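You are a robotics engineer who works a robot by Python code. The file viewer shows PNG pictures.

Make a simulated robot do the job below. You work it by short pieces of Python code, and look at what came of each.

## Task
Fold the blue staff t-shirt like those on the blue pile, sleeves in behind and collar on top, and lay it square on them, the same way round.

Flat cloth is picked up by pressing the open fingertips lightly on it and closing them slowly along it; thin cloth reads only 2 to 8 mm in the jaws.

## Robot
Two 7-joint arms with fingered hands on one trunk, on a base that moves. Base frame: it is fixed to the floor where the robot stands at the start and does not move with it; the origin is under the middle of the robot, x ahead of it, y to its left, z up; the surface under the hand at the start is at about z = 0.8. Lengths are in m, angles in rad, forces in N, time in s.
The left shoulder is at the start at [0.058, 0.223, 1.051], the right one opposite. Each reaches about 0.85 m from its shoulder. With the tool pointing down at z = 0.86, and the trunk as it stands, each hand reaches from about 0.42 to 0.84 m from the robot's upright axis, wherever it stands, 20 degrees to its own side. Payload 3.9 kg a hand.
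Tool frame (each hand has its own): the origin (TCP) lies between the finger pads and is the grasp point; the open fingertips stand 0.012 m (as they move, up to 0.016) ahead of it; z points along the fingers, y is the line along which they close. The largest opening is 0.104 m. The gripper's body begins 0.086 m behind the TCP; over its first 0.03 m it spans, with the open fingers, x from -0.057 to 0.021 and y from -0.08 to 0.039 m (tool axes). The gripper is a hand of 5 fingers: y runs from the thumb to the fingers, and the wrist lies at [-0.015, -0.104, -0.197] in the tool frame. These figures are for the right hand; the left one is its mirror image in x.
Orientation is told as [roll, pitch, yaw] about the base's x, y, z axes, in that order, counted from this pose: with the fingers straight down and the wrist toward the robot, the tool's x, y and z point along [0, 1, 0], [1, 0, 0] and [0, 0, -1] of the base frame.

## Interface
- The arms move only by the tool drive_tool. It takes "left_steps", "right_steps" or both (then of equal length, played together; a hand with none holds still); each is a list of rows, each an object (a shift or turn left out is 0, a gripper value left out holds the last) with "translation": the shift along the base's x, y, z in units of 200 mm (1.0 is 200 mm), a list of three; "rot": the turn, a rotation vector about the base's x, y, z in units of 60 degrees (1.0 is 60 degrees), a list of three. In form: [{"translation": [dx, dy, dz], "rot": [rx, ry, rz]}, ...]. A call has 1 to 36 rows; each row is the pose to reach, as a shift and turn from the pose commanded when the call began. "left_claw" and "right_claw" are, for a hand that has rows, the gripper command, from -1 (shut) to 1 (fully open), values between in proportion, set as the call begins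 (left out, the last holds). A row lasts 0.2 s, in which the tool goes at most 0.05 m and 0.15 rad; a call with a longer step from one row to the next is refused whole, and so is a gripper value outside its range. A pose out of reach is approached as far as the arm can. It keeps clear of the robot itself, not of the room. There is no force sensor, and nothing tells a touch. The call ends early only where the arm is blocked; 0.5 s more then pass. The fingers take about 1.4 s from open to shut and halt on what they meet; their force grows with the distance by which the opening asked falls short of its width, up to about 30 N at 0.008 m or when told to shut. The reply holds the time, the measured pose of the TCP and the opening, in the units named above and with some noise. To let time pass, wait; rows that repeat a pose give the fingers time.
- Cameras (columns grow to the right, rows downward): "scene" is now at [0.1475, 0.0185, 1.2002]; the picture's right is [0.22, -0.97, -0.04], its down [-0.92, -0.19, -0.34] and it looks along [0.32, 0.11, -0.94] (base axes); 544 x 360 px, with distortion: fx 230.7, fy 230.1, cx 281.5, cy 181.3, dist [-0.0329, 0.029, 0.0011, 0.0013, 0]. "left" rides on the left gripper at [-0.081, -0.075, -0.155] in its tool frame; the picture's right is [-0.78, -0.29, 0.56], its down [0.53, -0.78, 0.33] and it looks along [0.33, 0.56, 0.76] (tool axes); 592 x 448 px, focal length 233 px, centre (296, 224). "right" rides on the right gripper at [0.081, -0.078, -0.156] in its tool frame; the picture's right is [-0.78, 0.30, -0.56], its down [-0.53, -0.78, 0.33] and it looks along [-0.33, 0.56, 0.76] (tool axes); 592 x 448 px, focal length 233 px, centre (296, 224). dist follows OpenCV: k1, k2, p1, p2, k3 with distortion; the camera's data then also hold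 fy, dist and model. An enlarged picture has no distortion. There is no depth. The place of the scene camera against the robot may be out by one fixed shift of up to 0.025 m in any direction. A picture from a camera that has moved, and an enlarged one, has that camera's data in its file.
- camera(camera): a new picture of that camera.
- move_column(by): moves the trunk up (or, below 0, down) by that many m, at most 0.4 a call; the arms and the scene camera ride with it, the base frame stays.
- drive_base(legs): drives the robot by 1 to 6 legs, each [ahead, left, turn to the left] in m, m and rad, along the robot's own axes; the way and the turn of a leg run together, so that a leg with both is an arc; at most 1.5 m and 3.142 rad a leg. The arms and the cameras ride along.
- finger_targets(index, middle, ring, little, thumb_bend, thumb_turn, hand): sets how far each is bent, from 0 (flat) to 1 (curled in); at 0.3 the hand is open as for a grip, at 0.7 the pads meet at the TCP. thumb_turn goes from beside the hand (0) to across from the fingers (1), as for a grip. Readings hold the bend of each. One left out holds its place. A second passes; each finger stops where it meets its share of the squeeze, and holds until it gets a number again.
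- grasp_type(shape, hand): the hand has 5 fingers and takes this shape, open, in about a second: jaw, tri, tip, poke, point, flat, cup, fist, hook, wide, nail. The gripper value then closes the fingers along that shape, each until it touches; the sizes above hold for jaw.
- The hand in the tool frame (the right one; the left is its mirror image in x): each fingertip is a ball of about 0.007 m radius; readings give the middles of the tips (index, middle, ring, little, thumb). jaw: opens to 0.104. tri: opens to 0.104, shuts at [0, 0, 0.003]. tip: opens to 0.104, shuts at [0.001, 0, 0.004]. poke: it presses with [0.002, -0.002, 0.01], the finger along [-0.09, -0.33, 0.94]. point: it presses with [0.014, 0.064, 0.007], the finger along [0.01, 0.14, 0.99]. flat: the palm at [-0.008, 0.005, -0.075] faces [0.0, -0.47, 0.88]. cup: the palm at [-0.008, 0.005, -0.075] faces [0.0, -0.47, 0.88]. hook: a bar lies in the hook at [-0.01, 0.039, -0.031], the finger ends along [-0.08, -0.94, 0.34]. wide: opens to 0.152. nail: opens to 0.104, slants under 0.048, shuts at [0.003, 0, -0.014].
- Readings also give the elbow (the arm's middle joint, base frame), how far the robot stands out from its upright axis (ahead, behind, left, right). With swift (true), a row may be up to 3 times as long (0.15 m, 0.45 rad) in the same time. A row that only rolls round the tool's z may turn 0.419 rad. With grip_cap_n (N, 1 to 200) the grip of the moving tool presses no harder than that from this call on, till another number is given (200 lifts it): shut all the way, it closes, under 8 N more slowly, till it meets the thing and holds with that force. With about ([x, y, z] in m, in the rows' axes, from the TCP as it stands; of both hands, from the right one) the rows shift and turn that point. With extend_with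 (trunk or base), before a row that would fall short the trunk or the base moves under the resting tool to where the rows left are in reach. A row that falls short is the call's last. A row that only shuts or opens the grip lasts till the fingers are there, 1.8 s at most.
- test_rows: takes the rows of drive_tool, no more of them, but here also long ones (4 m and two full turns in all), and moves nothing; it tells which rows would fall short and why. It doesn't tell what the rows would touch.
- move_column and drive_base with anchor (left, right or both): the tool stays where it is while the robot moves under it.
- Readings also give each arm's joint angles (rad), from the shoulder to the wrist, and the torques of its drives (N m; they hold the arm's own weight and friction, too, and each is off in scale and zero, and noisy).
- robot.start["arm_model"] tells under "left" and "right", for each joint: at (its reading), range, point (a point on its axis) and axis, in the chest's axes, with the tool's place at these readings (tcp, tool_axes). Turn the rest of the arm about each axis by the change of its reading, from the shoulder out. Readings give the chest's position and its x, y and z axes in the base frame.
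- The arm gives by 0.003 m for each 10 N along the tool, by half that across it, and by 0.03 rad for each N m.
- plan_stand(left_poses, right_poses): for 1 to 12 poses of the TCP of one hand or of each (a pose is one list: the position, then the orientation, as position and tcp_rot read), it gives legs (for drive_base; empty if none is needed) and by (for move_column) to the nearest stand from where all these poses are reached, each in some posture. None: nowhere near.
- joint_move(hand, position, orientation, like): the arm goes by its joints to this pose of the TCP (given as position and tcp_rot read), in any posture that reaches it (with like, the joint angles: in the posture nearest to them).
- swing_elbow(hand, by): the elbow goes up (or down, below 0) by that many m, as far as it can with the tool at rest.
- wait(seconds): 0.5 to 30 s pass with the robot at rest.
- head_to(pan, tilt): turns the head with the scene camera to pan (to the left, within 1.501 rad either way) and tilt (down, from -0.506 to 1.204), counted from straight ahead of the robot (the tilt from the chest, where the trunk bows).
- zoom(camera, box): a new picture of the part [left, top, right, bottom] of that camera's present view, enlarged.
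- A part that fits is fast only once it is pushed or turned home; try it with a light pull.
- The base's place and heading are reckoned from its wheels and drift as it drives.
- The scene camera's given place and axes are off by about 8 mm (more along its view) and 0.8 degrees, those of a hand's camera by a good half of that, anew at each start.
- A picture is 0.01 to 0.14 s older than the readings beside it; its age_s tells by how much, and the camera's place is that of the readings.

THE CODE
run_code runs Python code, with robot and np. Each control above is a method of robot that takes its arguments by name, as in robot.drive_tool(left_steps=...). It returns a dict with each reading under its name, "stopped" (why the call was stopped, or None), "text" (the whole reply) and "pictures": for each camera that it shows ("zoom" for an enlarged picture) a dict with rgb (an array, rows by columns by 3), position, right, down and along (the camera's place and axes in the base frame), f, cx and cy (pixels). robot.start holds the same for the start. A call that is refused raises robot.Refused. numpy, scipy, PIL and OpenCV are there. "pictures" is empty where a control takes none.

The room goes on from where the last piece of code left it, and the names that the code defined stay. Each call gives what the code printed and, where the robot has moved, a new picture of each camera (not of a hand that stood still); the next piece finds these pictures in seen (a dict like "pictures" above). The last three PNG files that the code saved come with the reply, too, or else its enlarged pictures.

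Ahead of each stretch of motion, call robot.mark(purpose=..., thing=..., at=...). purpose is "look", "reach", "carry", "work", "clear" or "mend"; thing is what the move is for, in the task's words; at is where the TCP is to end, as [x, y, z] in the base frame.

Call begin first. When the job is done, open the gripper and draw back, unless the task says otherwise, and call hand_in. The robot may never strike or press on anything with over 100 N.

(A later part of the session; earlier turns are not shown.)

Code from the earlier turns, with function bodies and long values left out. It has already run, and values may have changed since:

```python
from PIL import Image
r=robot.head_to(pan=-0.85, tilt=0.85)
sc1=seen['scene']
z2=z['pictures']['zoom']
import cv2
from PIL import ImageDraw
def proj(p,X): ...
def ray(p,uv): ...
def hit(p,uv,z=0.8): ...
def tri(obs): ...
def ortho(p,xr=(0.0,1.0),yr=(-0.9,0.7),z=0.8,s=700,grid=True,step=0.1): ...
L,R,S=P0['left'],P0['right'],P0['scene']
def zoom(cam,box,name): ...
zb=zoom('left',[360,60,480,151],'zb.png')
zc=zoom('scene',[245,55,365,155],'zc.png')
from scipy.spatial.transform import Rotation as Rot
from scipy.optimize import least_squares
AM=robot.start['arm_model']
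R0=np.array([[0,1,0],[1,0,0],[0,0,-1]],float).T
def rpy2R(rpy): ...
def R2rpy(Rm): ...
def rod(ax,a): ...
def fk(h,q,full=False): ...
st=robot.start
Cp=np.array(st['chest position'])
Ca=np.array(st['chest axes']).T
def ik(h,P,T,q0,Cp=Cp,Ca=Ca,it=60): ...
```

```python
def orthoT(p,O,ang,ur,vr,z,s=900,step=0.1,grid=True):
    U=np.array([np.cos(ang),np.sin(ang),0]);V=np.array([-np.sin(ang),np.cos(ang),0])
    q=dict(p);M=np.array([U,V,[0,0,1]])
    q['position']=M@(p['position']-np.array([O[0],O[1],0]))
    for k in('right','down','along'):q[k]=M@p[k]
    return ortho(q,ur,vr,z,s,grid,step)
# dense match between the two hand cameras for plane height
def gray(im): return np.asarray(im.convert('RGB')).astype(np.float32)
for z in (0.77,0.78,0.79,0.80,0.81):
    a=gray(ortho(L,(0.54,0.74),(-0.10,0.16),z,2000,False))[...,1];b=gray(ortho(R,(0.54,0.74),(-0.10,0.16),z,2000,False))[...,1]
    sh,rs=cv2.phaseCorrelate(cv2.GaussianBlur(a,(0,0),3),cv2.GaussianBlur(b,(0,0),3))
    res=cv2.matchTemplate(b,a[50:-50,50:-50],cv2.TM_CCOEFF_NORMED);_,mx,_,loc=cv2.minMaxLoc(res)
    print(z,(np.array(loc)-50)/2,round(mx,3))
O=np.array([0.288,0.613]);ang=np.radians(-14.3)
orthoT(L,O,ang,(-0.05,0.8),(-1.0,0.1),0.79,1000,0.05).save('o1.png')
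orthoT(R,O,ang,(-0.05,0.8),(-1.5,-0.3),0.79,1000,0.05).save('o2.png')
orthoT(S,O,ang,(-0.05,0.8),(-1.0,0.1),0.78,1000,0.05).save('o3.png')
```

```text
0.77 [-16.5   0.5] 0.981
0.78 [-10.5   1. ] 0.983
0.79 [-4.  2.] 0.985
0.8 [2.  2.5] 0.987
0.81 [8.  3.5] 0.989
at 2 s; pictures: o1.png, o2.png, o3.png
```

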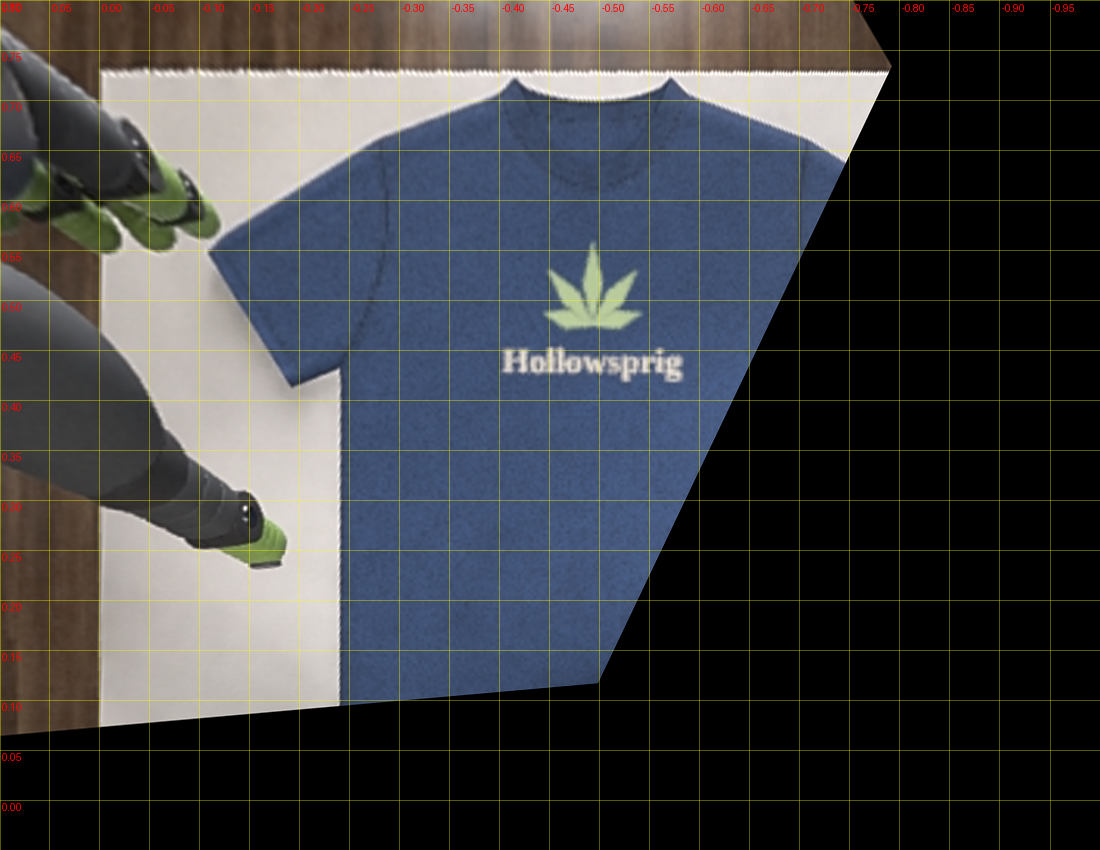

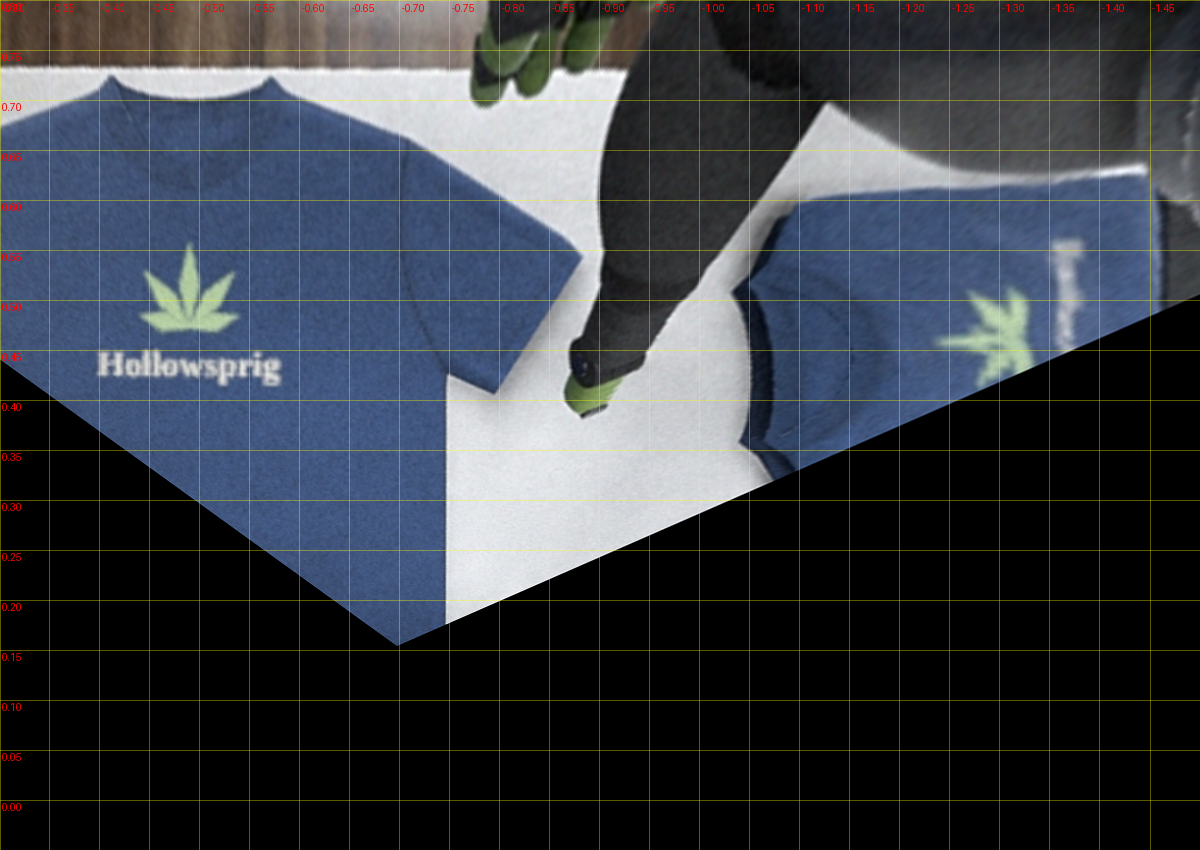

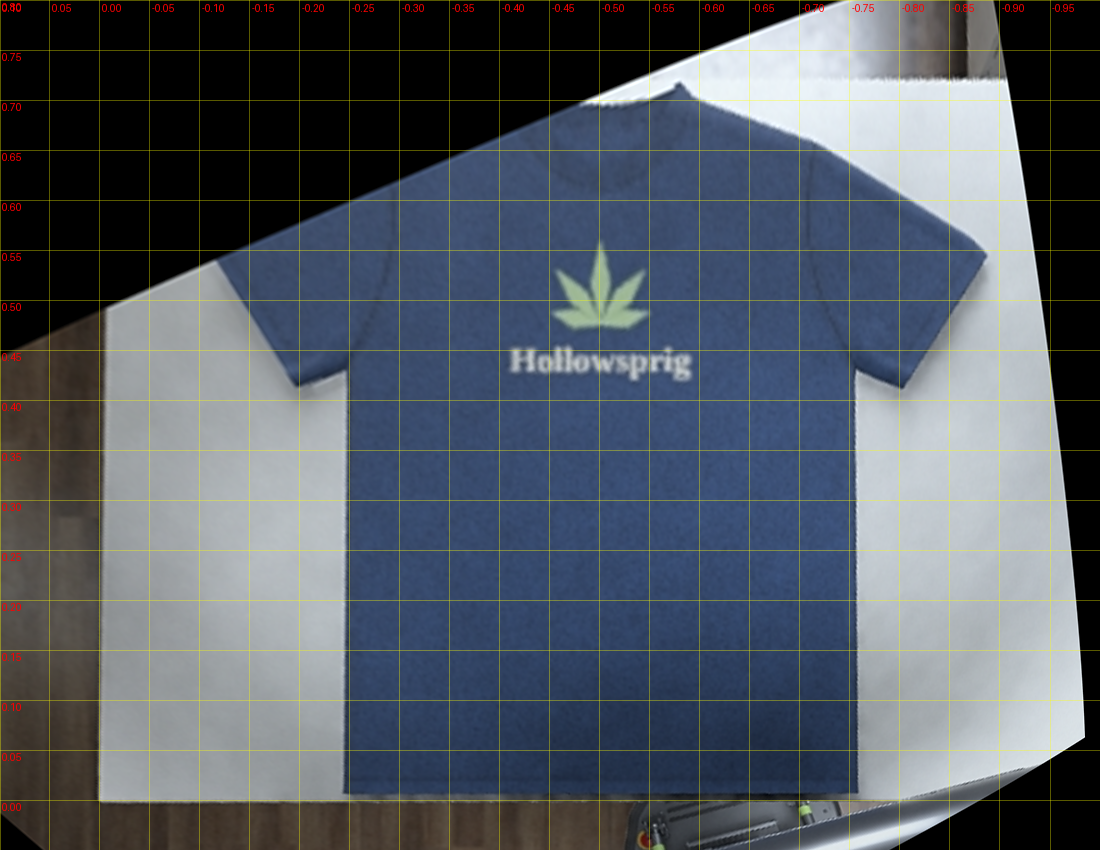

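```python
Ut=np.array([np.cos(ang),np.sin(ang),0]);Vt=np.array([-np.sin(ang),np.cos(ang),0])
def toT(X): X=np.asarray(X,float); d=X-np.array([O[0],O[1],0]); return np.array([d@Ut,d@Vt,X[2]])
def toB(T): return np.array([O[0],O[1],0])+T[0]*Ut+T[1]*Vt+np.array([0,0,T[2]])
for z in (0.80,0.81,0.82,0.83,0.84,0.85):
    a=toT(hit(z2,(174,134),z));b=toT(hit(z2,(104,368),z));c=toT(hit(z2,(240,86),z))
    a2=toT(hit(z2,(157,130),z));b2=toT(hit(z2,(78,346),z))
    s=[toT(hit(zc,(u/2,v/2),z-0.01)) for u,v in[(268,316),(503,525),(250,190),(714,572)]]
    print(z,a.round(3),b.round(3),c.round(3),'top sep',np.linalg.norm(a-b).round(4),'low sep',np.linalg.norm(a2-b2).round(4),'| scene',np.linalg.norm(s[0]-s[1]).round(4),np.linalg.norm(s[2]-s[3]).round(4),s[2].round(3),s[3].round(3))
print(np.linalg.norm(hit(zb,(190/2,586/2),0.797)-hit(zb,(901/2,204/2),0.797)))
orthoT(R,O,ang,(0.2,0.8),(-1.5,-0.9),0.835,1400,0.05).save('o2.png')
orthoT(sc1,O,ang,(-0.4,0.8),(-2.2,-0.7),0.825,700,0.1).save('o3.png')
```

```text
0.8 [ 0.512 -1.041  0.8  ] [ 0.357 -1.057  0.8  ] [ 0.589 -1.088  0.8  ] top sep 0.1557 low sep 0.1473 | scene 0.1522 0.2965 [ 0.607 -1.093  0.79 ] [ 0.313 -1.127  0.79 ]
0.81 [ 0.507 -1.033  0.81 ] [ 0.355 -1.048  0.81 ] [ 0.582 -1.079  0.81 ] top sep 0.152 low sep 0.1438 | scene 0.1487 0.2896 [ 0.594 -1.084  0.8  ] [ 0.306 -1.118  0.8  ]
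0.82 [ 0.502 -1.025  0.82 ] [ 0.354 -1.04   0.82 ] [ 0.575 -1.07   0.82 ] top sep 0.1484 low sep 0.1404 | scene 0.1452 0.2827 [ 0.58  -1.075  0.81 ] [ 0.3   -1.108  0.81 ]
0.83 [ 0.496 -1.017  0.83 ] [ 0.353 -1.031  0.83 ] [ 0.569 -1.06   0.83 ] top sep 0.1447 low sep 0.1369 | scene 0.1416 0.2759 [ 0.567 -1.066  0.82 ] [ 0.293 -1.098  0.82 ]
0.84 [ 0.491 -1.009  0.84 ] [ 0.351 -1.023  0.84 ] [ 0.562 -1.051  0.84 ] top sep 0.141 low sep 0.1334 | scene 0.1381 0.269 [ 0.553 -1.057  0.83 ] [ 0.286 -1.088  0.83 ]
0.85 [ 0.486 -1.     0.85 ] [ 0.35  -1.014  0.85 ] [ 0.555 -1.042  0.85 ] top sep 0.1373 low sep 0.1299 | scene 0.1346 0.2621 [ 0.54  -1.048  0.84 ] [ 0.279 -1.078  0.84 ]
0.15459860631947053
at 2 s; pictures: o2.png, o3.png
```

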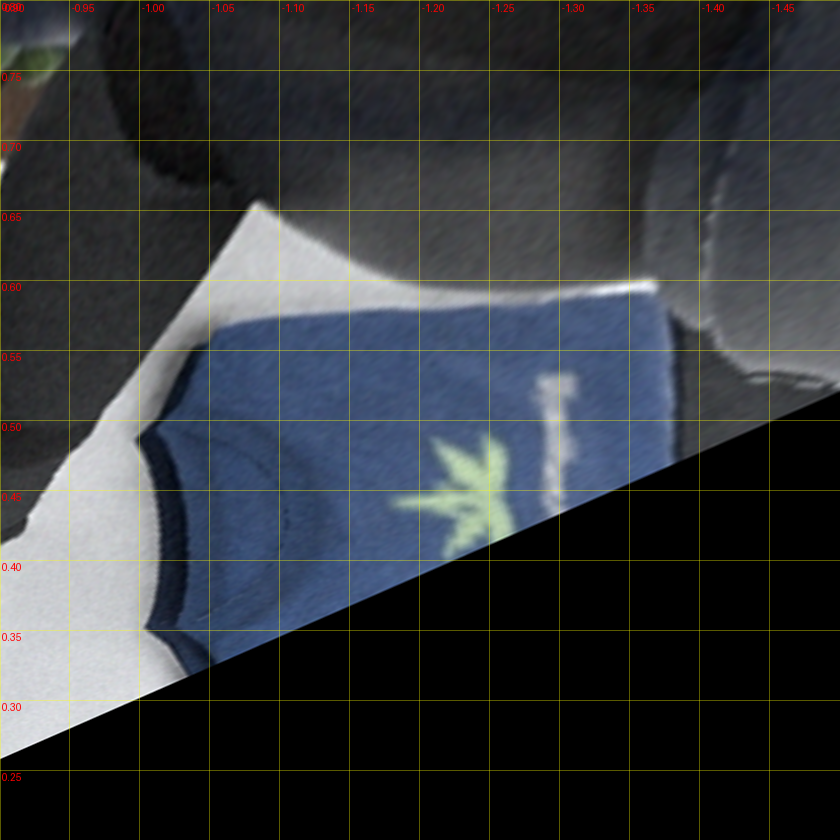

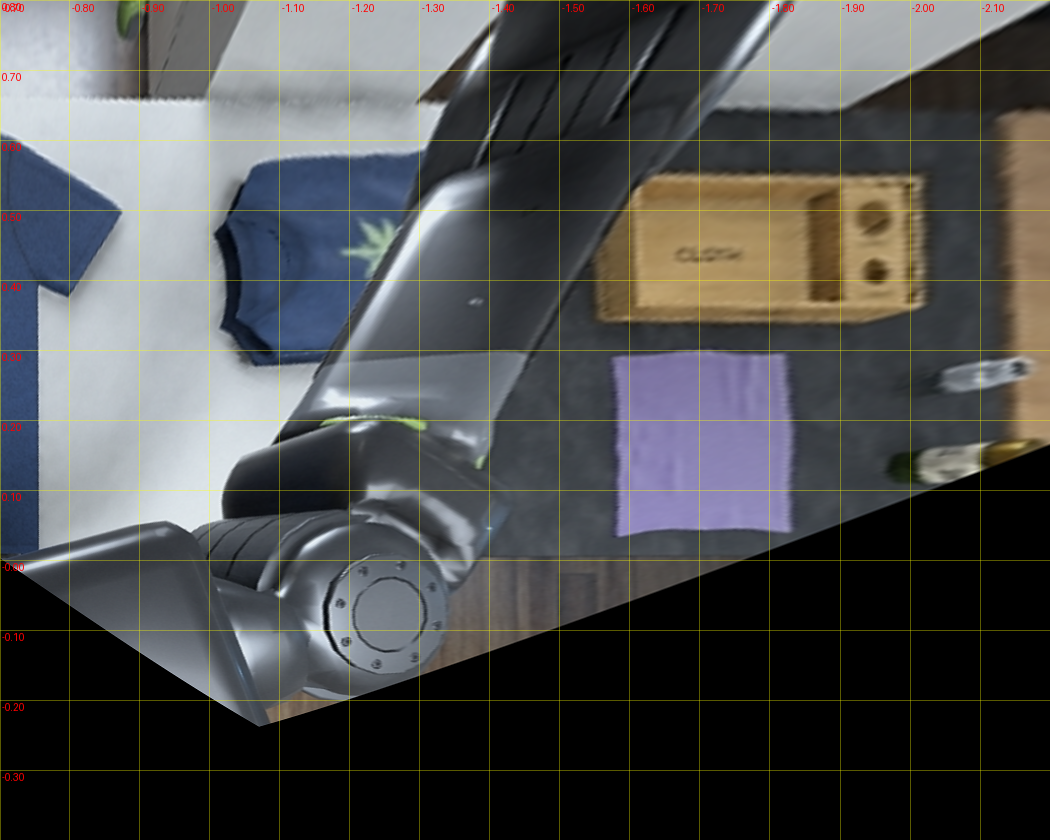

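```python
def chestT(u,v,hd,dz=0):
    Rz=Rot.from_euler('z',hd).as_matrix()
    return np.array([u,v,0])+Rz@(Cp+[0,0,dz]),Rz@Ca
def Tpose(yaw,roll=0,pitch=0): return Rot.from_euler('z',yaw).as_matrix()@rpy2R([roll,pitch,0])
qL=st['left_joint angles'];qR=st['right_joint angles']
D=np.radians
for hd in (40,55,70):
  for u in (-0.14,-0.2):
    for v in (-0.85,-0.92,-1.0):
      for dz in (0,0.1):
        c,A=chestT(u,v,D(hd),dz)
        out=[]
        for yaw,roll in((90,0),(90,-20),(90,20),(60,0),(45,0)):
            q,e,el=ik('right',[0.66,-0.633,0.81],Tpose(D(yaw),D(roll)),qR,c,A);out.append(round(e*1000))
        o2=[]
        for P,yaw in(([0.03,-0.72,0.81],90),([0.03,-0.72,0.81],45),([0.03,-0.633,0.81],90),([0.03,-0.633,0.81],0)):
            q,e,el=ik('left',P,Tpose(D(yaw)),qL,c,A);o2.append(round(e*1000))
        print(hd,u,v,dz,out,o2)
```

```text
40 -0.14 -0.85 0 [200, 86, 268, 98, 20] [36, 0, 37, 56]
40 -0.14 -0.85 0.1 [122, 30, 251, 101, 27] [64, 0, 30, 16]
40 -0.14 -0.92 0 [183, 92, 280, 80, 29] [14, 28, 0, 36]
40 -0.14 -0.92 0.1 [221, 47, 305, 88, 37] [37, 0, 0, 0]
40 -0.14 -1.0 0 [222, 123, 300, 102, 55] [4, 40, 0, 0]
40 -0.14 -1.0 0.1 [274, 105, 294, 99, 66] [0, 3, 0, 0]
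40 -0.2 -0.85 0 [187, 116, 295, 105, 65] [19, 0, 6, 6]
40 -0.2 -0.85 0.1 [126, 60, 287, 137, 68] [29, 0, 0, 0]
40 -0.2 -0.92 0 [223, 124, 325, 127, 73] [12, 0, 0, 0]
40 -0.2 -0.92 0.1 [219, 85, 254, 138, 81] [7, 0, 0, 0]
40 -0.2 -1.0 0 [317, 142, 325, 133, 97] [0, 0, 0, 0]
40 -0.2 -1.0 0.1 [302, 117, 308, 136, 109] [0, 0, 0, 0]
55 -0.14 -0.85 0 [144, 77, 209, 54, 0] [31, 0, 0, 9]
55 -0.14 -0.85 0.1 [131, 57, 210, 56, 0] [25, 0, 0, 0]
55 -0.14 -0.92 0 [149, 75, 205, 61, 0] [4, 0, 0, 0]
55 -0.14 -0.92 0.1 [133, 61, 203, 61, 4] [0, 0, 0, 0]
55 -0.14 -1.0 0 [208, 83, 240, 67, 14] [0, 0, 0, 0]
55 -0.14 -1.0 0.1 [189, 75, 231, 73, 24] [0, 0, 0, 0]
55 -0.2 -0.85 0 [173, 103, 242, 99, 38] [17, 0, 0, 0]
55 -0.2 -0.85 0.1 [161, 10, 270, 88, 40] [13, 0, 0, 0]
55 -0.2 -0.92 0 [172, 104, 242, 105, 39] [0, 0, 0, 0]
55 -0.2 -0.92 0.1 [112, 35, 286, 109, 50] [0, 0, 0, 0]
55 -0.2 -1.0 0 [219, 114, 241, 107, 58] [0, 0, 0, 0]
55 -0.2 -1.0 0.1 [218, 77, 292, 107, 68] [0, 0, 0, 0]
70 -0.14 -0.85 0 [245, 0, 203, 45, 0] [41, 0, 0, 0]
70 -0.14 -0.85 0.1 [21, 0, 199, 41, 0] [33, 0, 0, 0]
70 -0.14 -0.92 0 [140, 80, 194, 37, 0] [0, 0, 0, 0]
70 -0.14 -0.92 0.1 [126, 54, 194, 39, 0] [0, 0, 0, 0]
70 -0.14 -1.0 0 [136, 73, 192, 43, 0] [0, 0, 0, 0]
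70 -0.14 -1.0 0.1 [128, 58, 194, 46, 0] [0, 0, 0, 0]
70 -0.2 -0.85 0 [260, 0, 234, 75, 24] [58, 0, 0, 0]
70 -0.2 -0.85 0.1 [90, 18, 229, 74, 28] [45, 0, 0, 0]
70 -0.2 -0.92 0 [168, 103, 227, 72, 22] [10, 0, 0, 0]
70 -0.2 -0.92 0.1 [156, 0, 230, 76, 30] [2, 0, 0, 0]
70 -0.2 -1.0 0 [167, 101, 227, 81, 34] [0, 0, 0, 0]
70 -0.2 -1.0 0.1 [160, 89, 237, 88, 41] [0, 0, 0, 0]
at 2 s; pictures: none, as the robot has not moved
```

```python
from scipy.interpolate import CubicSpline, PchipInterpolator
from scipy.spatial.transform import RotationSpline, Slerp
last=r
cmd={}
def sync(rd,hands=('left','right')):
    for h in hands: cmd[h]=(np.array(rd[h+'_position']),rpy2R(rd[h+'_tcp_rot']))
sync(last)
def TR(yaw,roll=0,pitch=0): # degrees, table axes -> base rotation
    return Rot.from_euler('z',ang+D(yaw)).as_matrix()@rpy2R([D(roll),D(pitch),0])
def rows_of(h,poses):
    P0_,R0_=cmd[h]
    return [{'translation':((np.array(P)-P0_)/0.2).tolist(),'rot':(Rot.from_matrix(Rm@R0_.T).as_rotvec()/D(60)).tolist()} for P,Rm in poses]
def path(ways,vmax=0.04,wmax=0.12,n=None,ease=True):
    """ways: {hand:[(P,R),...]} equal length, start added; common timing"""
    W={h:[cmd[h]]+list(w) for h,w in ways.items()}
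    m=len(next(iter(W.values())))
    seg=np.zeros(m-1)
    for h,w in W.items():
        for i in range(m-1):
            seg[i]=max(seg[i],np.linalg.norm(np.array(w[i+1][0])-w[i][0])/vmax,Rot.from_matrix(w[i+1][1]@w[i][1].T).magnitude()/wmax,1e-3)
    t=np.r_[0,np.cumsum(seg)]
    fP={h:PchipInterpolator(t,np.array([p for p,_ in w])) for h,w in W.items()}
    fR={h:Slerp(t,Rot.from_matrix([q for _,q in w])) for h,w in W.items()}
    N=n or max(1,int(np.ceil(t[-1]))+(1 if ease and t[-1]>2 else 0))
    while True:
        v=np.ones(N)
        if ease and N>=4: v[0]=0.5;v[-1]=0.4;v[-2]=0.8
        ts=np.minimum(np.cumsum(v)/v.sum()*t[-1],t[-1])
        out={h:[(fP[h](x),fR[h](x).as_matrix()) for x in ts] for h in W}
        ok=True
        for h in W:
            pp=[cmd[h]]+out[h]
            for a,b in zip(pp,pp[1:]):
                if np.linalg.norm(b[0]-a[0])>0.049 or Rot.from_matrix(b[1]@a[1].T).magnitude()>0.148: ok=False
        if ok: return out
        N+=1
def test(pl):
    kw={h+'_steps':rows_of(h,p) for h,p in pl.items()}
    return robot.test_rows(**kw)['text']
def show(rd,hands=('left','right')):
    print('t',rd['t'],'stopped',rd['stopped'],'base',rd['robot x, y, heading'])
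    for h in hands:
        print(h,'T',toT(rd[h+'_position']).round(4),'cmdT',toT(cmd[h][0]).round(4),'w',rd[h+'_width'],'q',rd[h+'_joint angles'],'tq',rd[h+'_joint torques'])
def go(pl,quiet=False,**kw):
    global last
    for h,p in pl.items(): kw[h+'_steps']=rows_of(h,p)
    rd=robot.drive_tool(**kw);last=rd
    for h,p in pl.items():
        cmd[h]=(np.array(p[-1][0]),p[-1][1])
        if rd['stopped'] or np.linalg.norm(np.array(rd[h+'_position'])-cmd[h][0])>0.012:
            print('SHORT',h,rd['text'][:400]); sync(rd,(h,))
    if not quiet: show(rd,tuple(pl))
    return rd
def claw(w): return float(np.clip(2*w/0.104-1,-1,1))
for yaw,roll in((90,-25),(90,-35),(75,-25),(75,-35),(60,-20),(60,-30),(45,-15),(45,-25)):
    Pg=toB([0.655,-0.633,0.805])
    pl=path({'right':[(Pg+[0,0,0.08],TR(yaw,roll)),(Pg,TR(yaw,roll))]})
    print(yaw,roll,len(pl['right']),test(pl))
```

```text
90 -25 15 right hand would fall short: row 6, 7, 8, 9, 10, 11, 12, 13, 14, 15 (row 6: joint 7 at its end (1 is at the shoulder); short by 0.019 m and 0.07 rad; another posture of the arm reaches the last pose; with extend_with the robot looks for a place from which the rows are in reach)
right fingertips at the last pose, as now bent (base frame): [[0.775, -0.105, 0.801], [0.791, -0.107, 0.807], [0.804, -0.111, 0.818], [0.809, -0.114, 0.842], [0.751, -0.219, 0.804]]
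90 -35 15 right hand would fall short: row 6, 7, 8, 9, 10, 11, 12, 13, 14, 15 (row 6: joint 7 at its end (1 is at the shoulder); short by 0.007 m and 0.035 rad; another posture of the arm reaches the last pose; with extend_with the robot looks for a place from which the rows are in reach)
right fingertips at the last pose, as now bent (base frame): [[0.776, -0.105, 0.8], [0.791, -0.107, 0.809], [0.802, -0.11, 0.822], [0.803, -0.113, 0.846], [0.752, -0.219, 0.804]]
75 -25 14 right hand would fall short: row 6, 7, 8, 9, 10, 11, 12, 13, 14 (row 6: joint 7 at its end (1 is at the shoulder); short by 0.007 m and 0.017 rad; another posture of the arm reaches the last pose; with extend_with the robot looks for a place from which the rows are in reach)
right fingertips at the last pose, as now bent (base frame): [[0.79, -0.109, 0.801], [0.804, -0.116, 0.807], [0.816, -0.123, 0.818], [0.82, -0.127, 0.842], [0.737, -0.214, 0.804]]
75 -35 14 right hand would fall short: row 7, 8, 9, 10, 11, 12, 13, 14 (row 7: joint 7 at its end (1 is at the shoulder); short by 0.021 m and 0.07 rad; another posture of the arm reaches the last pose; with extend_with the robot looks for a place from which the rows are in reach)
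right fingertips at the last pose, as now bent (base frame): [[0.791, -0.11, 0.8], [0.804, -0.116, 0.809], [0.814, -0.121, 0.822], [0.814, -0.124, 0.846], [0.737, -0.214, 0.804]]
60 -20 14 right hand would fall short: row 7, 8, 9, 10, 11, 12, 13, 14 (row 7: joint 7 at its end (1 is at the shoulder); short by 0.01 m and 0.035 rad; another posture of the arm reaches the last pose; with extend_with the robot looks for a place from which the rows are in reach)
right fingertips at the last pose, as now bent (base frame): [[0.802, -0.117, 0.801], [0.815, -0.128, 0.806], [0.825, -0.138, 0.816], [0.829, -0.145, 0.839], [0.724, -0.204, 0.804]]
60 -30 14 right hand would fall short: row 8, 9, 10, 11, 12, 13, 14 (row 8: joint 7 at its end (1 is at the shoulder); short by 0.016 m and 0.052 rad; another posture of the arm reaches the last pose; with extend_with the robot looks for a place from which the rows are in reach)
right fingertips at the last pose, as now bent (base frame): [[0.803, -0.118, 0.801], [0.814, -0.128, 0.808], [0.824, -0.136, 0.82], [0.825, -0.14, 0.844], [0.725, -0.205, 0.804]]
45 -15 14 right hand would fall short: row 9, 10, 11, 12, 13, 14 (row 9: joint 7 at its end (1 is at the shoulder); short by 0.022 m and 0.052 rad; another posture of the arm reaches the last pose; with extend_with the robot looks for a place from which the rows are in reach)
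right fingertips at the last pose, as now bent (base frame): [[0.812, -0.128, 0.802], [0.822, -0.142, 0.805], [0.83, -0.155, 0.814], [0.833, -0.164, 0.836], [0.715, -0.192, 0.804]]
45 -25 14 right hand would fall short: row 10, 11 (row 10: joint 7 at its end (1 is at the shoulder); short by 0.003 m and 0.017 rad; another posture of the arm reaches the last pose; with extend_with the robot looks for a place from which the rows are in reach)
right fingertips at the last pose, as now bent (base frame): [[0.813, -0.129, 0.801], [0.822, -0.142, 0.807], [0.829, -0.153, 0.818], [0.83, -0.159, 0.842], [0.715, -0.193, 0.804]]
at 2 s; pictures: scene
```

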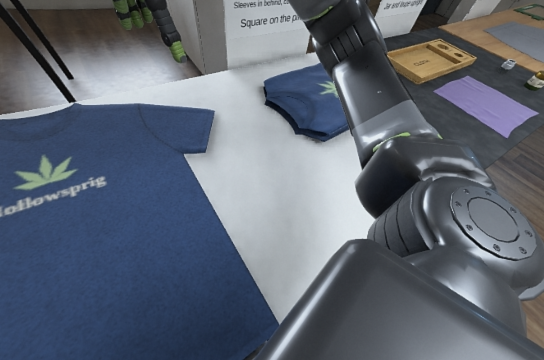

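```python
def flip(q):
    q=np.array(q,float).copy()
    q[4]+= np.pi if q[4]<0 else -np.pi; q[5]*=-1; q[6]+= np.pi if q[6]<0 else -np.pi; return q
def ikm(h,P,T,q0,c=Cp,A=Ca,n=12,seed=0):
    rng=np.random.default_rng(seed);rg=np.array(AM[h]['range']);sols=[]
    for i in range(n):
        q=np.clip(np.array(q0)+(rng.normal(size=7)*0.4 if i else 0),rg[:,0],rg[:,1])
        q,e,el=ik(h,P,T,q,c,A)
        if e<1e-3 and np.sign(q[5])==np.sign(q0[5]): sols.append((np.minimum(q-rg[:,0],rg[:,1]-q).min(),q,el))
    return sorted(sols,key=lambda s:-s[0])
for h,q0 in(('right',qR),('right',flip(qR)),('left',qL),('left',flip(qL))):
    print(h,np.round(q0,2))
    sg=1 if h=='left' else -1
    for P in([0.45,0.25*sg,0.81],[0.65,0.25*sg,0.81],[0.45,0,0.81],[0.65,0,0.81],[0.55,0.3*sg,1.15]):
        row=''
        for yaw in range(-120,121,15):
            s=ikm(h,P,rpy2R([0,0,D(yaw)]),q0,n=5)
            row+=(' %3d'%(s[0][0]*100)) if s else '   .'
        print(P,row)
for yaw,roll in((90,-25),(90,-35),(75,-25),(60,-20)):
    s=ikm('right',toB([0.655,-0.633,0.805]),TR(yaw,roll),flip(qR),n=20)
    print(yaw,roll,[(round(a,2),b.round(2).tolist(),c.round(2).tolist()) for a,b,c in s[:2]])
```

```text
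right [ 1.76  0.8  -0.83  1.96 -1.88  1.96 -2.2 ]
[0.45, -0.25, 0.81]   18  26  32  28  26  25  22  20  21  25  32   .   .   .   .   .   .
[0.65, -0.25, 0.81]    .  23  28  30  39  54  66  70  72  32   .   .   .   .   .   .   .
[0.45, 0, 0.81]   19  18  23  26  22  22  21  32  44  41  41  45  31   .   .   .   .
[0.65, 0, 0.81]    .   .   .   .  18  32  42  51  59  65  42   .   .   .   .   .   .
[0.55, -0.3, 1.15]    .   .   1   1   1   6  17  28  37  14   .   .   .   .   .   .   .
right [ 1.76  0.8  -0.83  1.96  1.26 -1.96  0.94]
[0.45, -0.25, 0.81]    .   2  17  28  26  27  22  20  21  25  32  41  52  63  74  59  42
[0.65, -0.25, 0.81]    .  23  27  31  33  45  60  76  91 102 105  98  84  65  42   .   .
[0.45, 0, 0.81]    .   3   3  15  26  24  25  28  35  41  41  45  52  61  72  77  62
[0.65, 0, 0.81]    .   .   .   .  18  32  43  52  60  66  69  69  65  57  43   .   .
[0.55, -0.3, 1.15]    .   .   1   1   1   1   4  14  23  29  30  26  18   6   1   .   .
left [ 1.82  0.72 -0.79  1.82  1.22 -2.01  0.85]
[0.45, 0.25, 0.81]   39  56  74  63  52  41  32  25  21  20  22  27  27  30  17   3   .
[0.65, 0.25, 0.81]    .   .  42  64  82  96 103 100  89  75  59  44  35  32  29  23   .
[0.45, 0, 0.81]   59  74  72  61  52  45  41  41  34  27  25  25  27  15   4   3   .
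[0.65, 0, 0.81]    .   .  43  57  65  68  68  65  60  52  43  32  18   .   .   .   .
[0.55, 0.3, 1.15]    .   .   1   4  16  25  29  27  22  13   3   2   1   1   1   .   .
left [ 1.82  0.72 -0.79  1.82 -1.92  2.01 -2.29]
[0.45, 0.25, 0.81]    .   .   .   .   .   .  32  25  21  20  22  27  29  31  31  23  15
[0.65, 0.25, 0.81]    .   .   .   .   .   .   .  31  71  68  64  52  38  31  29  25   .
[0.45, 0, 0.81]    .   .   .   .  30  45  41  41  44  30  22  27  28  29  23  17  15
[0.65, 0, 0.81]    .   .   .   .   .   .  41  66  59  52  42  32  18   .   .   .   .
[0.55, 0.3, 1.15]    .   .   .   .   .   .   .  15  35  26  15   3   1   1   1   .   .
90 -25 [(np.float64(0.5), [1.5, 0.26, -1.0, 0.54, 1.51, -1.01, -1.4], [0.37, -0.29, 0.99]), (np.float64(0.5), [1.47, 0.24, -0.87, 0.54, 1.38, -1.05, -1.41], [0.37, -0.28, 0.98])]
90 -35 [(np.float64(0.82), [1.54, 0.43, -1.4, 0.86, 1.68, -0.7, -1.26], [0.36, -0.34, 0.99]), (np.float64(0.82), [1.63, 0.44, -1.61, 0.85, 1.88, -0.62, -1.29], [0.36, -0.34, 1.02])]
75 -25 [(np.float64(0.73), [1.51, 0.34, -1.22, 0.77, 1.38, -0.85, -0.88], [0.37, -0.31, 0.99]), (np.float64(0.73), [1.61, 0.36, -1.48, 0.76, 1.6, -0.76, -0.87], [0.37, -0.32, 1.01])]
60 -20 [(np.float64(0.72), [1.62, 0.32, -1.51, 0.76, 1.42, -0.79, -0.46], [0.37, -0.31, 1.02]), (np.float64(0.72), [1.62, 0.32, -1.51, 0.76, 1.42, -0.79, -0.46], [0.37, -0.31, 1.02])]
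at 2 s; pictures: none, as the robot has not moved
```

```python
Rg=TR(80,-22,0)
Pp=toB([0.645,-0.633,0.91])
s=ikm('right',Pp,Rg,flip(qR),n=30)
for a,b,c in s[:6]: print(round(a,2),b.round(2),c.round(2))
cands=[x for x in s if x[0]>0.45]
qp=max(cands,key=lambda x:x[2][2]-0.02*np.linalg.norm(x[1][:4]-np.array(qR[:4])))[1]
print(qp.round(2))
for a in np.linspace(0,1,11):
    P,T=fk('right',np.array(qR)*(1-a)+qp*a);print(toT(Cp+Ca@P).round(3),(Ca@T)[:,2].round(2))
print(ik('right',toB([0.66,-0.633,0.803]),Rg,qp))
```

```text
0.7 [ 1.68  0.33 -1.15  0.73  1.48 -1.09 -0.97] [ 0.37 -0.31  1.04]
0.7 [ 1.72  0.35 -1.28  0.73  1.59 -1.05 -0.96] [ 0.37 -0.32  1.05]
0.69 [ 1.71  0.35 -1.27  0.73  1.58 -1.05 -0.96] [ 0.37 -0.32  1.05]
0.69 [ 1.63  0.31 -0.99  0.73  1.34 -1.15 -0.98] [ 0.37 -0.31  1.03]
0.69 [ 1.62  0.3  -0.94  0.73  1.3  -1.17 -0.98] [ 0.37 -0.3   1.02]
0.69 [ 1.74  0.35 -1.35  0.73  1.66 -1.02 -0.97] [ 0.37 -0.32  1.06]
[ 1.74  0.35 -1.35  0.73  1.66 -1.02 -0.97]
[ 0.39  -0.756  1.068] [-0. -0. -1.]
[ 0.353 -0.666  1.071] [-0.24  0.37 -0.9 ]
[ 0.316 -0.597  1.119] [-0.49  0.67 -0.55]
[ 0.316 -0.555  1.202] [-0.58  0.82 -0.02]
[ 0.373 -0.543  1.284] [-0.4   0.75  0.52]
[ 0.478 -0.555  1.326] [0.01 0.51 0.86]
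[ 0.6   -0.582  1.304] [0.5  0.18 0.85]
[ 0.695 -0.613  1.219] [ 0.86 -0.13  0.5 ]
[ 0.736 -0.635  1.1  ] [ 0.95 -0.31 -0.05]
[ 0.713 -0.642  0.986] [ 0.75 -0.31 -0.59]
[ 0.645 -0.633  0.91 ] [ 0.34 -0.15 -0.93]
(array([ 1.58159799,  0.26373895, -1.32687244,  0.52809144,  1.69484296,
       -0.88783355, -1.16640308]), np.float64(9.708112072642341e-05), array([ 0.37595258, -0.2897291 ,  1.00531283]))
at 2 s; pictures: none, as the robot has not moved
```

```python
robot.mark(purpose="reach", thing="blue staff t-shirt, right shoulder", at=toB([0.66,-0.633,0.80]).tolist())
try:
    last=robot.joint_move(hand='right',position=Pp.tolist(),orientation=R2rpy(Rg).tolist(),like=qp.tolist())
    cmd['right']=(Pp,Rg); show(last); print(last['text'])
except robot.Refused as e: print('REFUSED',e)
```

```text
t 7.2 stopped None base [0.0011, 0.0006, -0.0]
left T [ 0.3044 -0.33    1.102 ] cmdT [ 0.3046 -0.3305  1.1021] w 0.1037 q [1.813, 0.719, -0.791, 1.819, 1.22, -2.012, 0.852] tq [13.95, -1.23, 4.58, -1.62, -0.44, 0.47, 0.0]
right T [ 0.6458 -0.6325  0.9083] cmdT [ 0.645 -0.633  0.91 ] w 0.1037 q [1.737, 0.36, -1.34, 0.742, 1.648, -1.026, -0.96] tq [20.11, 0.01, 5.95, 1.94, 0.48, 0.53, -0.05]
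t: 7.2
left_position: [0.5015, 0.218, 1.102]
left_tcp_rot: [0.0, 0.002, -0.002]
left_width: 0.1037
left_shape: jaw
left_bend: [0.3, 0.3, 0.3, 0.3, 0.3, 0.97]
left_fingertips: [[-0.0065, 0.0583, 0.0024], [0.0112, 0.0585, 0.0036], [0.0282, 0.06, -0.0003], [0.0436, 0.0572, -0.0195], [-0.0001, -0.059, 0.0014]]
left_joint angles: [1.813, 0.719, -0.791, 1.819, 1.22, -2.012, 0.852]
left_joint torques: [13.95, -1.23, 4.58, -1.62, -0.44, 0.47, 0.0]
left_elbow: [0.311, 0.428, 1.085]
right_position: [0.7576, -0.1594, 0.9083]
right_tcp_rot: [-0.382, 0.0, 1.148]
right_width: 0.1037
right_shape: jaw
right_bend: [0.3, 0.3, 0.3, 0.3, 0.3, 0.97]
right_fingertips: [[0.0055, 0.0581, 0.0031], [-0.0115, 0.0594, 0.0038], [-0.028, 0.059, 0.0004], [-0.0428, 0.0571, -0.0189], [0.0003, -0.0593, 0.0023]]
right_joint angles: [1.737, 0.36, -1.34, 0.742, 1.648, -1.026, -0.96]
right_joint torques: [20.11, 0.01, 5.95, 1.94, 0.48, 0.53, -0.05]
right_elbow: [0.371, -0.32, 1.056]
trunk travel left (down, up): [-0.175, 0.216]
robot x, y, heading: [0.0011, 0.0006, -0.0]
stands out: [0.82, 0.42, 0.51, 0.39]
chest position: [0.0211, 0.0004, 1.0575]
chest axes: [[0.9857, 0.0, -0.1684], [0.0, 1.0, -0.0003], [0.1684, 0.0003, 0.9857]]
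head pan, tilt: [-0.85, 0.848]
at 7 s; pictures: scene, right
```

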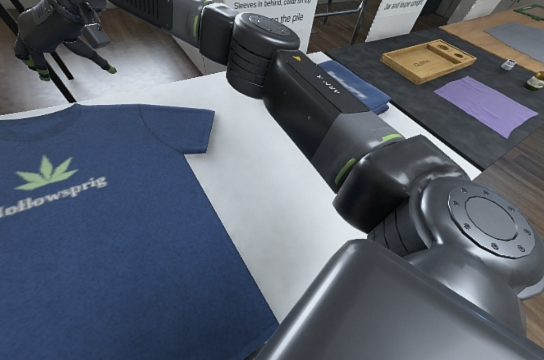

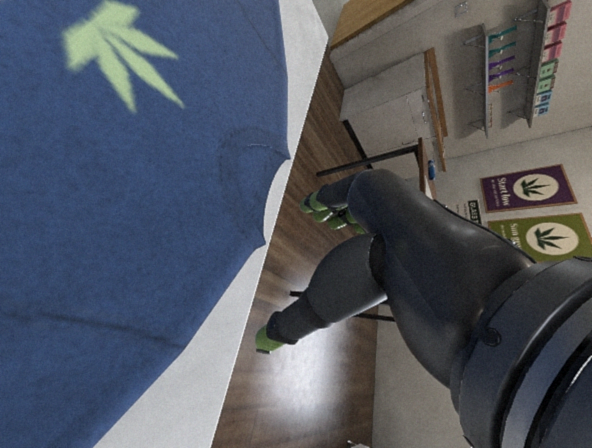

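```python
R1=seen['right'];sc2=seen['scene']
zd=zoom('scene',[305,45,405,125],'zd.png')
for z in (0.785,0.79,0.795,0.80,0.805):
    out=[]
    for A_ in (R,L):
        a=np.asarray(orthoT(A_,O,ang,(0.45,0.585),(-0.57,-0.42),z,2000,grid=False)).astype(np.float32)[...,1]
        b=np.asarray(orthoT(R1,O,ang,(0.45,0.585),(-0.57,-0.42),z,2000,grid=False)).astype(np.float32)[...,1]
        res=cv2.matchTemplate(a,b[35:-75,50:-50],cv2.TM_CCOEFF_NORMED);_,mx,_,loc=cv2.minMaxLoc(res)
        out.append(((np.array(loc)-[50,35])/2,round(mx,2)))
    print(z,out)
orthoT(R1,O,ang,(0.45,0.78),(-0.8,-0.35),0.797,2000,0.05).save('o1.png')
# fingertips as seen
im=Image.fromarray(R1['rgb']).resize((592*3,448*3),Image.LANCZOS);d=ImageDraw.Draw(im)
def tips(rd,h): return np.array(rd[h+'_position'])+np.array(rd[h+'_fingertips'])@rpy2R(rd[h+'_tcp_rot']).T
for X in tips(last,'right'):
    u,v=(proj(R1,X)+0.5)*3;rr=3*233*0.007/np.linalg.norm(X-R1['position']);d.ellipse([u-rr,v-rr,u+rr,v+rr],outline=(255,0,0))
im.crop((600,450,1300,1150)).save('o2.png')
```

```text
0.785 [(array([  5.5, -17.5]), 0.99), (array([ 12. , -17.5]), 0.95)]
0.79 [(array([  4. , -15.5]), 0.99), (array([  7. , -17.5]), 0.98)]
0.795 [(array([  2. , -12.5]), 0.99), (array([  2. , -14.5]), 0.99)]
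0.8 [(array([  0., -10.]), 0.99), (array([ -3., -11.]), 0.99)]
0.805 [(array([-2., -7.]), 0.99), (array([-8., -8.]), 0.99)]
at 7 s; pictures: zd.png, o1.png, o2.png
```

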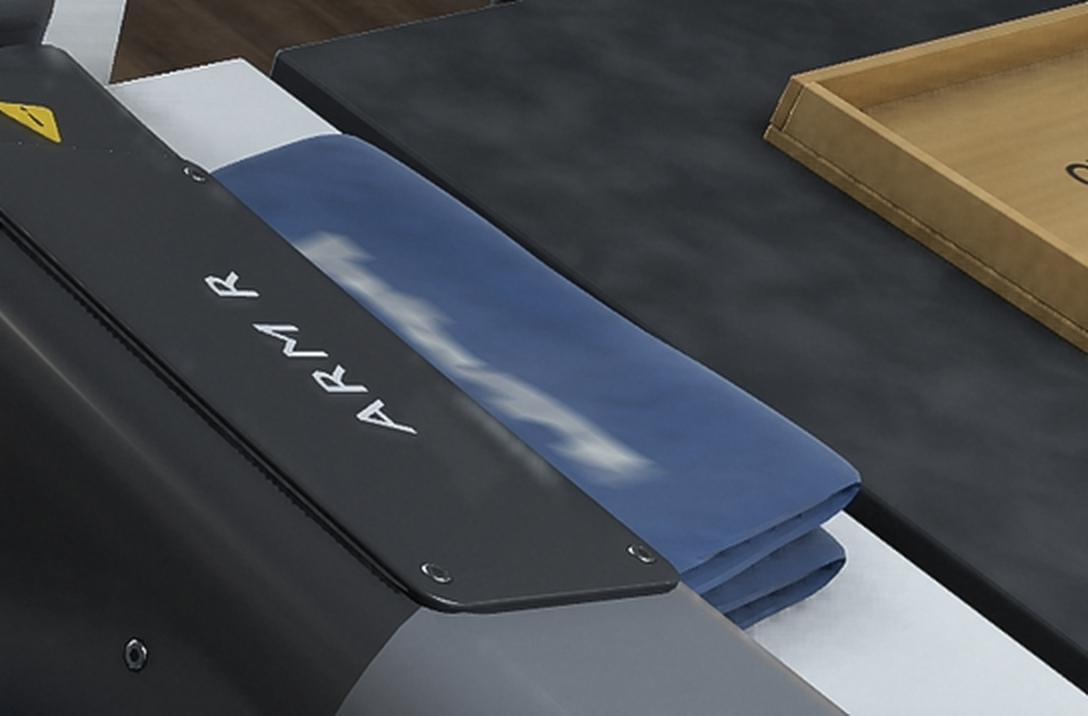

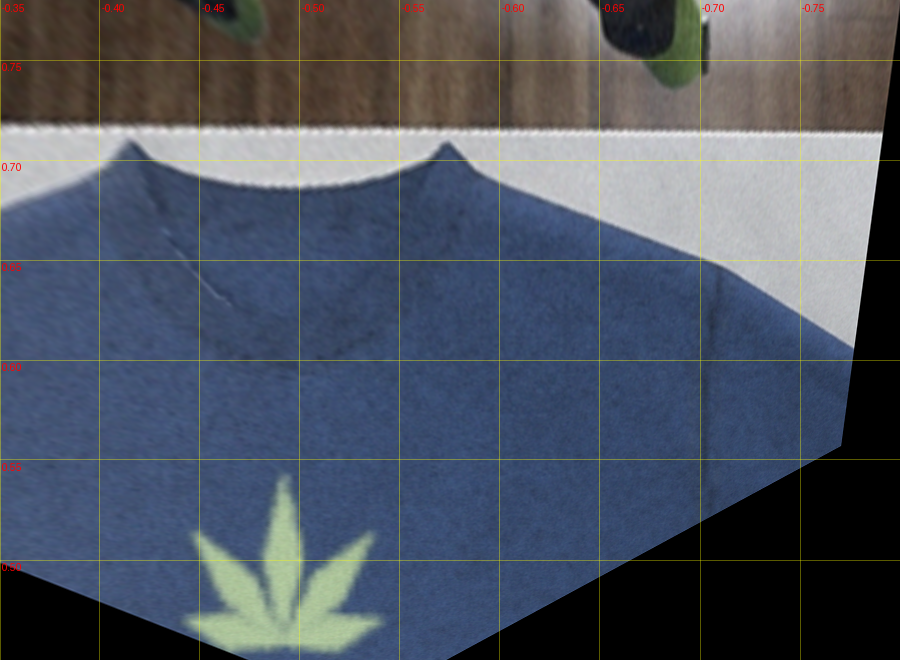

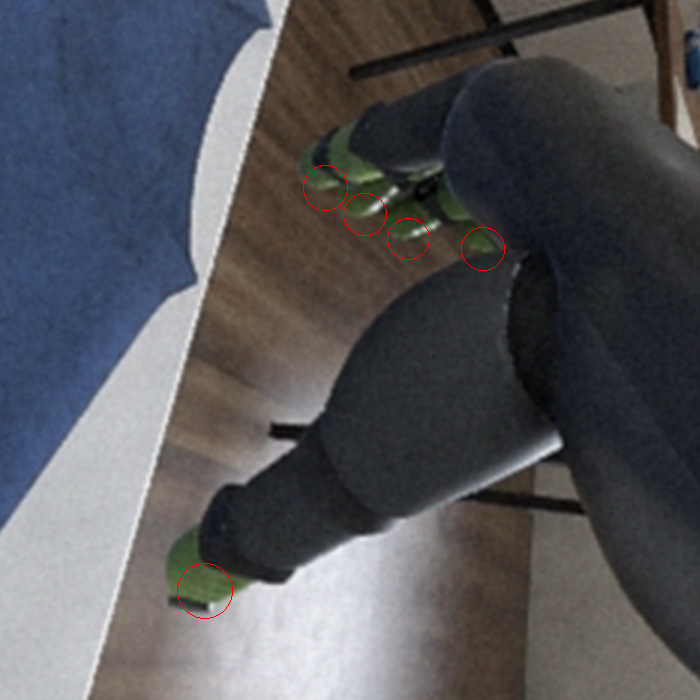

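```python
feats={'leaf':(0.50,-0.493),'H':(0.437,-0.42),'g':(0.435,-0.565),'colL':(0.712,-0.415),'colR':(0.712,-0.572),'pitR':(0.425,-0.745),'pitL':(0.428,-0.243),'shR':(0.652,-0.708),'shL':(0.655,-0.28)}
views=[('left',L,0.797),('right',R,0.797),('right',R1,0.797),('scene',S,0.787),('scene',sc1,0.787)]
def patch(p,c,z,half,s=2000):
    return np.asarray(orthoT(p,O,ang,(c[0]-half,c[0]+half),(c[1]-half,c[1]+half),z,s,grid=False)).astype(np.float32)[...,1]
obs=[]
for k,c in feats.items():
    ref=L if k in('pitL','shL','colL') else R
    hf=0.035 if k in('leaf',) else 0.022
    a=patch(ref,c,0.797,hf)
    for i,(cam,p,z) in enumerate(views):
        uv=proj(p,toB([c[0],c[1],z]));H_,W_=p['rgb'].shape[:2]
        if not(12<uv[0]<W_-12 and 12<uv[1]<H_-12):continue
        b=patch(p,c,z,hf+0.022);res=cv2.matchTemplate(b,a,cv2.TM_CCOEFF_NORMED);_,mx,_,loc=cv2.minMaxLoc(res)
        dv,du=-(np.array(loc)-(np.array(b.shape[::-1])-a.shape[::-1])/2)/2000
        print(k,i,round(mx,2),round(du*1000,1),round(dv*1000,1),end=' | ')
        if mx>0.85: obs.append((k,i,proj(p,toB([c[0]+du,c[1]+dv,z]))))
    print()
def adj(p,x):
    M=np.array([p['right'],p['down'],p['along']]).T;q=dict(p)
    q['position']=p['position']+M@x[:3]+(x[6:9] if len(x)>6 else 0);M2=M@Rot.from_rotvec(x[3:6]).as_matrix()
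    q['right'],q['down'],q['along']=M2.T;return q
fk_=list(feats)
def unpack(x): return {'left':x[0:6],'right':x[6:12],'scene':x[12:21]},x[21],x[22:].reshape(-1,3)
def resid(x):
    cal,z,F=unpack(x);r_=[]
    for k,i,uv in obs:
        f=F[fk_.index(k)];r_+=list((proj(adj(views[i][1],cal[views[i][0]]),toB([f[0],f[1],z+f[2]]))-uv)/0.5)
    for c in('left','right'): r_+=list(cal[c][:3]/0.003)+list(cal[c][3:]/0.005)
    r_+=list(cal['scene'][:3]/0.006)+list(cal['scene'][3:6]/0.009)+list(cal['scene'][6:]/0.012)+list(F[:,2]/0.002)
    return np.array(r_)
x0=np.r_[np.zeros(21),0.797,np.array([[*feats[k],0] for k in fk_]).ravel()]
sol=least_squares(resid,x0,loss='soft_l1');CAL,zc_,F=unpack(sol.x)
cov=np.linalg.inv(sol.jac.T@sol.jac)
print({k:v.round(4) for k,v in CAL.items()},zc_,np.sqrt(cov[21,21]));print(dict(zip(fk_,F.round(4).tolist())));print(np.abs(sol.fun[:2*len(obs)]).mean()*0.5)
```

```text
leaf 0 1.0 2.0 1.0 | leaf 1 1.0 -0.0 -0.0 | leaf 2 0.99 -11.0 1.0 | leaf 3 0.99 -2.0 -9.5 | leaf 4 1.0 6.5 -12.5 | 
H 0 0.99 2.2 -0.8 | H 1 1.0 -0.2 -0.2 | H 3 0.99 -1.2 -11.2 | 
g 0 0.99 2.8 2.0 | g 1 1.0 -0.2 -0.0 | g 3 0.99 -0.2 -9.5 | g 4 1.0 6.2 -13.0 | 
colL 0 1.0 -0.0 -0.2 | colL 1 0.94 3.0 -1.8 | colL 2 0.92 -5.5 -1.8 | 
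colR 0 0.96 -2.5 4.0 | colR 1 1.0 -0.0 -0.0 | colR 2 0.96 -8.5 -1.0 | colR 4 0.77 1.0 -12.0 | 
pitR 1 1.0 -0.2 -0.0 | pitR 3 0.99 -1.2 -7.0 | pitR 4 0.99 4.2 -13.0 | 
pitL 0 1.0 -0.2 -0.2 | pitL 3 0.98 -6.8 -9.8 | 
shR 0 0.99 -1.0 5.0 | shR 1 1.0 -0.0 -0.0 | shR 2 0.99 -8.5 -2.5 | shR 3 1.0 -9.5 -7.0 | shR 4 0.99 2.0 -12.0 | 
shL 0 1.0 -0.0 -0.2 | shL 1 1.0 1.5 2.2 | shL 2 1.0 -7.0 4.8 | 
{'left': array([ 0.0051,  0.0008, -0.0078,  0.    ,  0.0044,  0.0014]), 'right': array([ 0.0002,  0.0032,  0.0032, -0.0032, -0.0009, -0.0013]), 'scene': array([ 0.0007,  0.0052, -0.007 ,  0.0064,  0.0064,  0.0012,  0.0063,
        0.0082,  0.0028])} 0.8014074616001167 0.004193334048738447
{'leaf': [0.4938, -0.5015, 0.0017], 'H': [0.4326, -0.4303, 0.0008], 'g': [0.4307, -0.5718, 0.0012], 'colL': [0.7056, -0.4259, -0.0014], 'colR': [0.7025, -0.5781, -0.001], 'pitR': [0.4211, -0.748, 0.0], 'pitL': [0.4211, -0.2532, -0.0006], 'shR': [0.6434, -0.7121, -0.0002], 'shL': [0.6476, -0.291, -0.0002]}
0.10667895543155344
at 7 s; pictures: none, as the robot has not moved
```

```python
def cal(p,cam): return adj(p,CAL[cam])
Pg=toB([0.650,-0.641,0.828])
robot.mark(purpose="reach", thing="blue staff t-shirt, right shoulder", at=toB([0.65,-0.641,0.812]).tolist())
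robot.head_to(pan=-0.15,tilt=0.8)
pl=path({'right':[(Pg,Rg)]},vmax=0.025)
print(test(pl))
go(pl,right_claw=claw(0.062))
print(last['right_fingertips'],last['right_bend']);print(np.array([toT(x) for x in tips(last,'right')]).round(4))
```

```text
every row is in reach
right fingertips at the last pose, as now bent (base frame): [[0.779, -0.114, 0.823], [0.795, -0.12, 0.828], [0.808, -0.126, 0.838], [0.813, -0.13, 0.862], [0.736, -0.223, 0.826]]
t 10.8 stopped None base [0.0011, 0.0006, -0.0]
right T [ 0.6505 -0.6409  0.8288] cmdT [ 0.65  -0.641  0.828] w 0.0614 q [1.597, 0.365, -1.309, 0.726, 1.616, -0.923, -1.031] tq [19.77, 1.12, 5.53, 2.6, 0.48, 0.53, -0.03]
[[0.0062, 0.0382, 0.0041], [-0.011, 0.0372, 0.0035], [-0.0268, 0.04, 0.0006], [-0.0432, 0.0395, -0.0116], [0.0, -0.0387, 0.0025]] [0.46, 0.46, 0.46, 0.46, 0.47, 0.99]
[[ 0.6529 -0.6025  0.8227]
 [ 0.6682 -0.6063  0.8297]
 [ 0.6821 -0.6058  0.8383]
 [ 0.6925 -0.6082  0.8557]
 [ 0.6447 -0.6792  0.8265]]
at 11 s; pictures: scene, right
```

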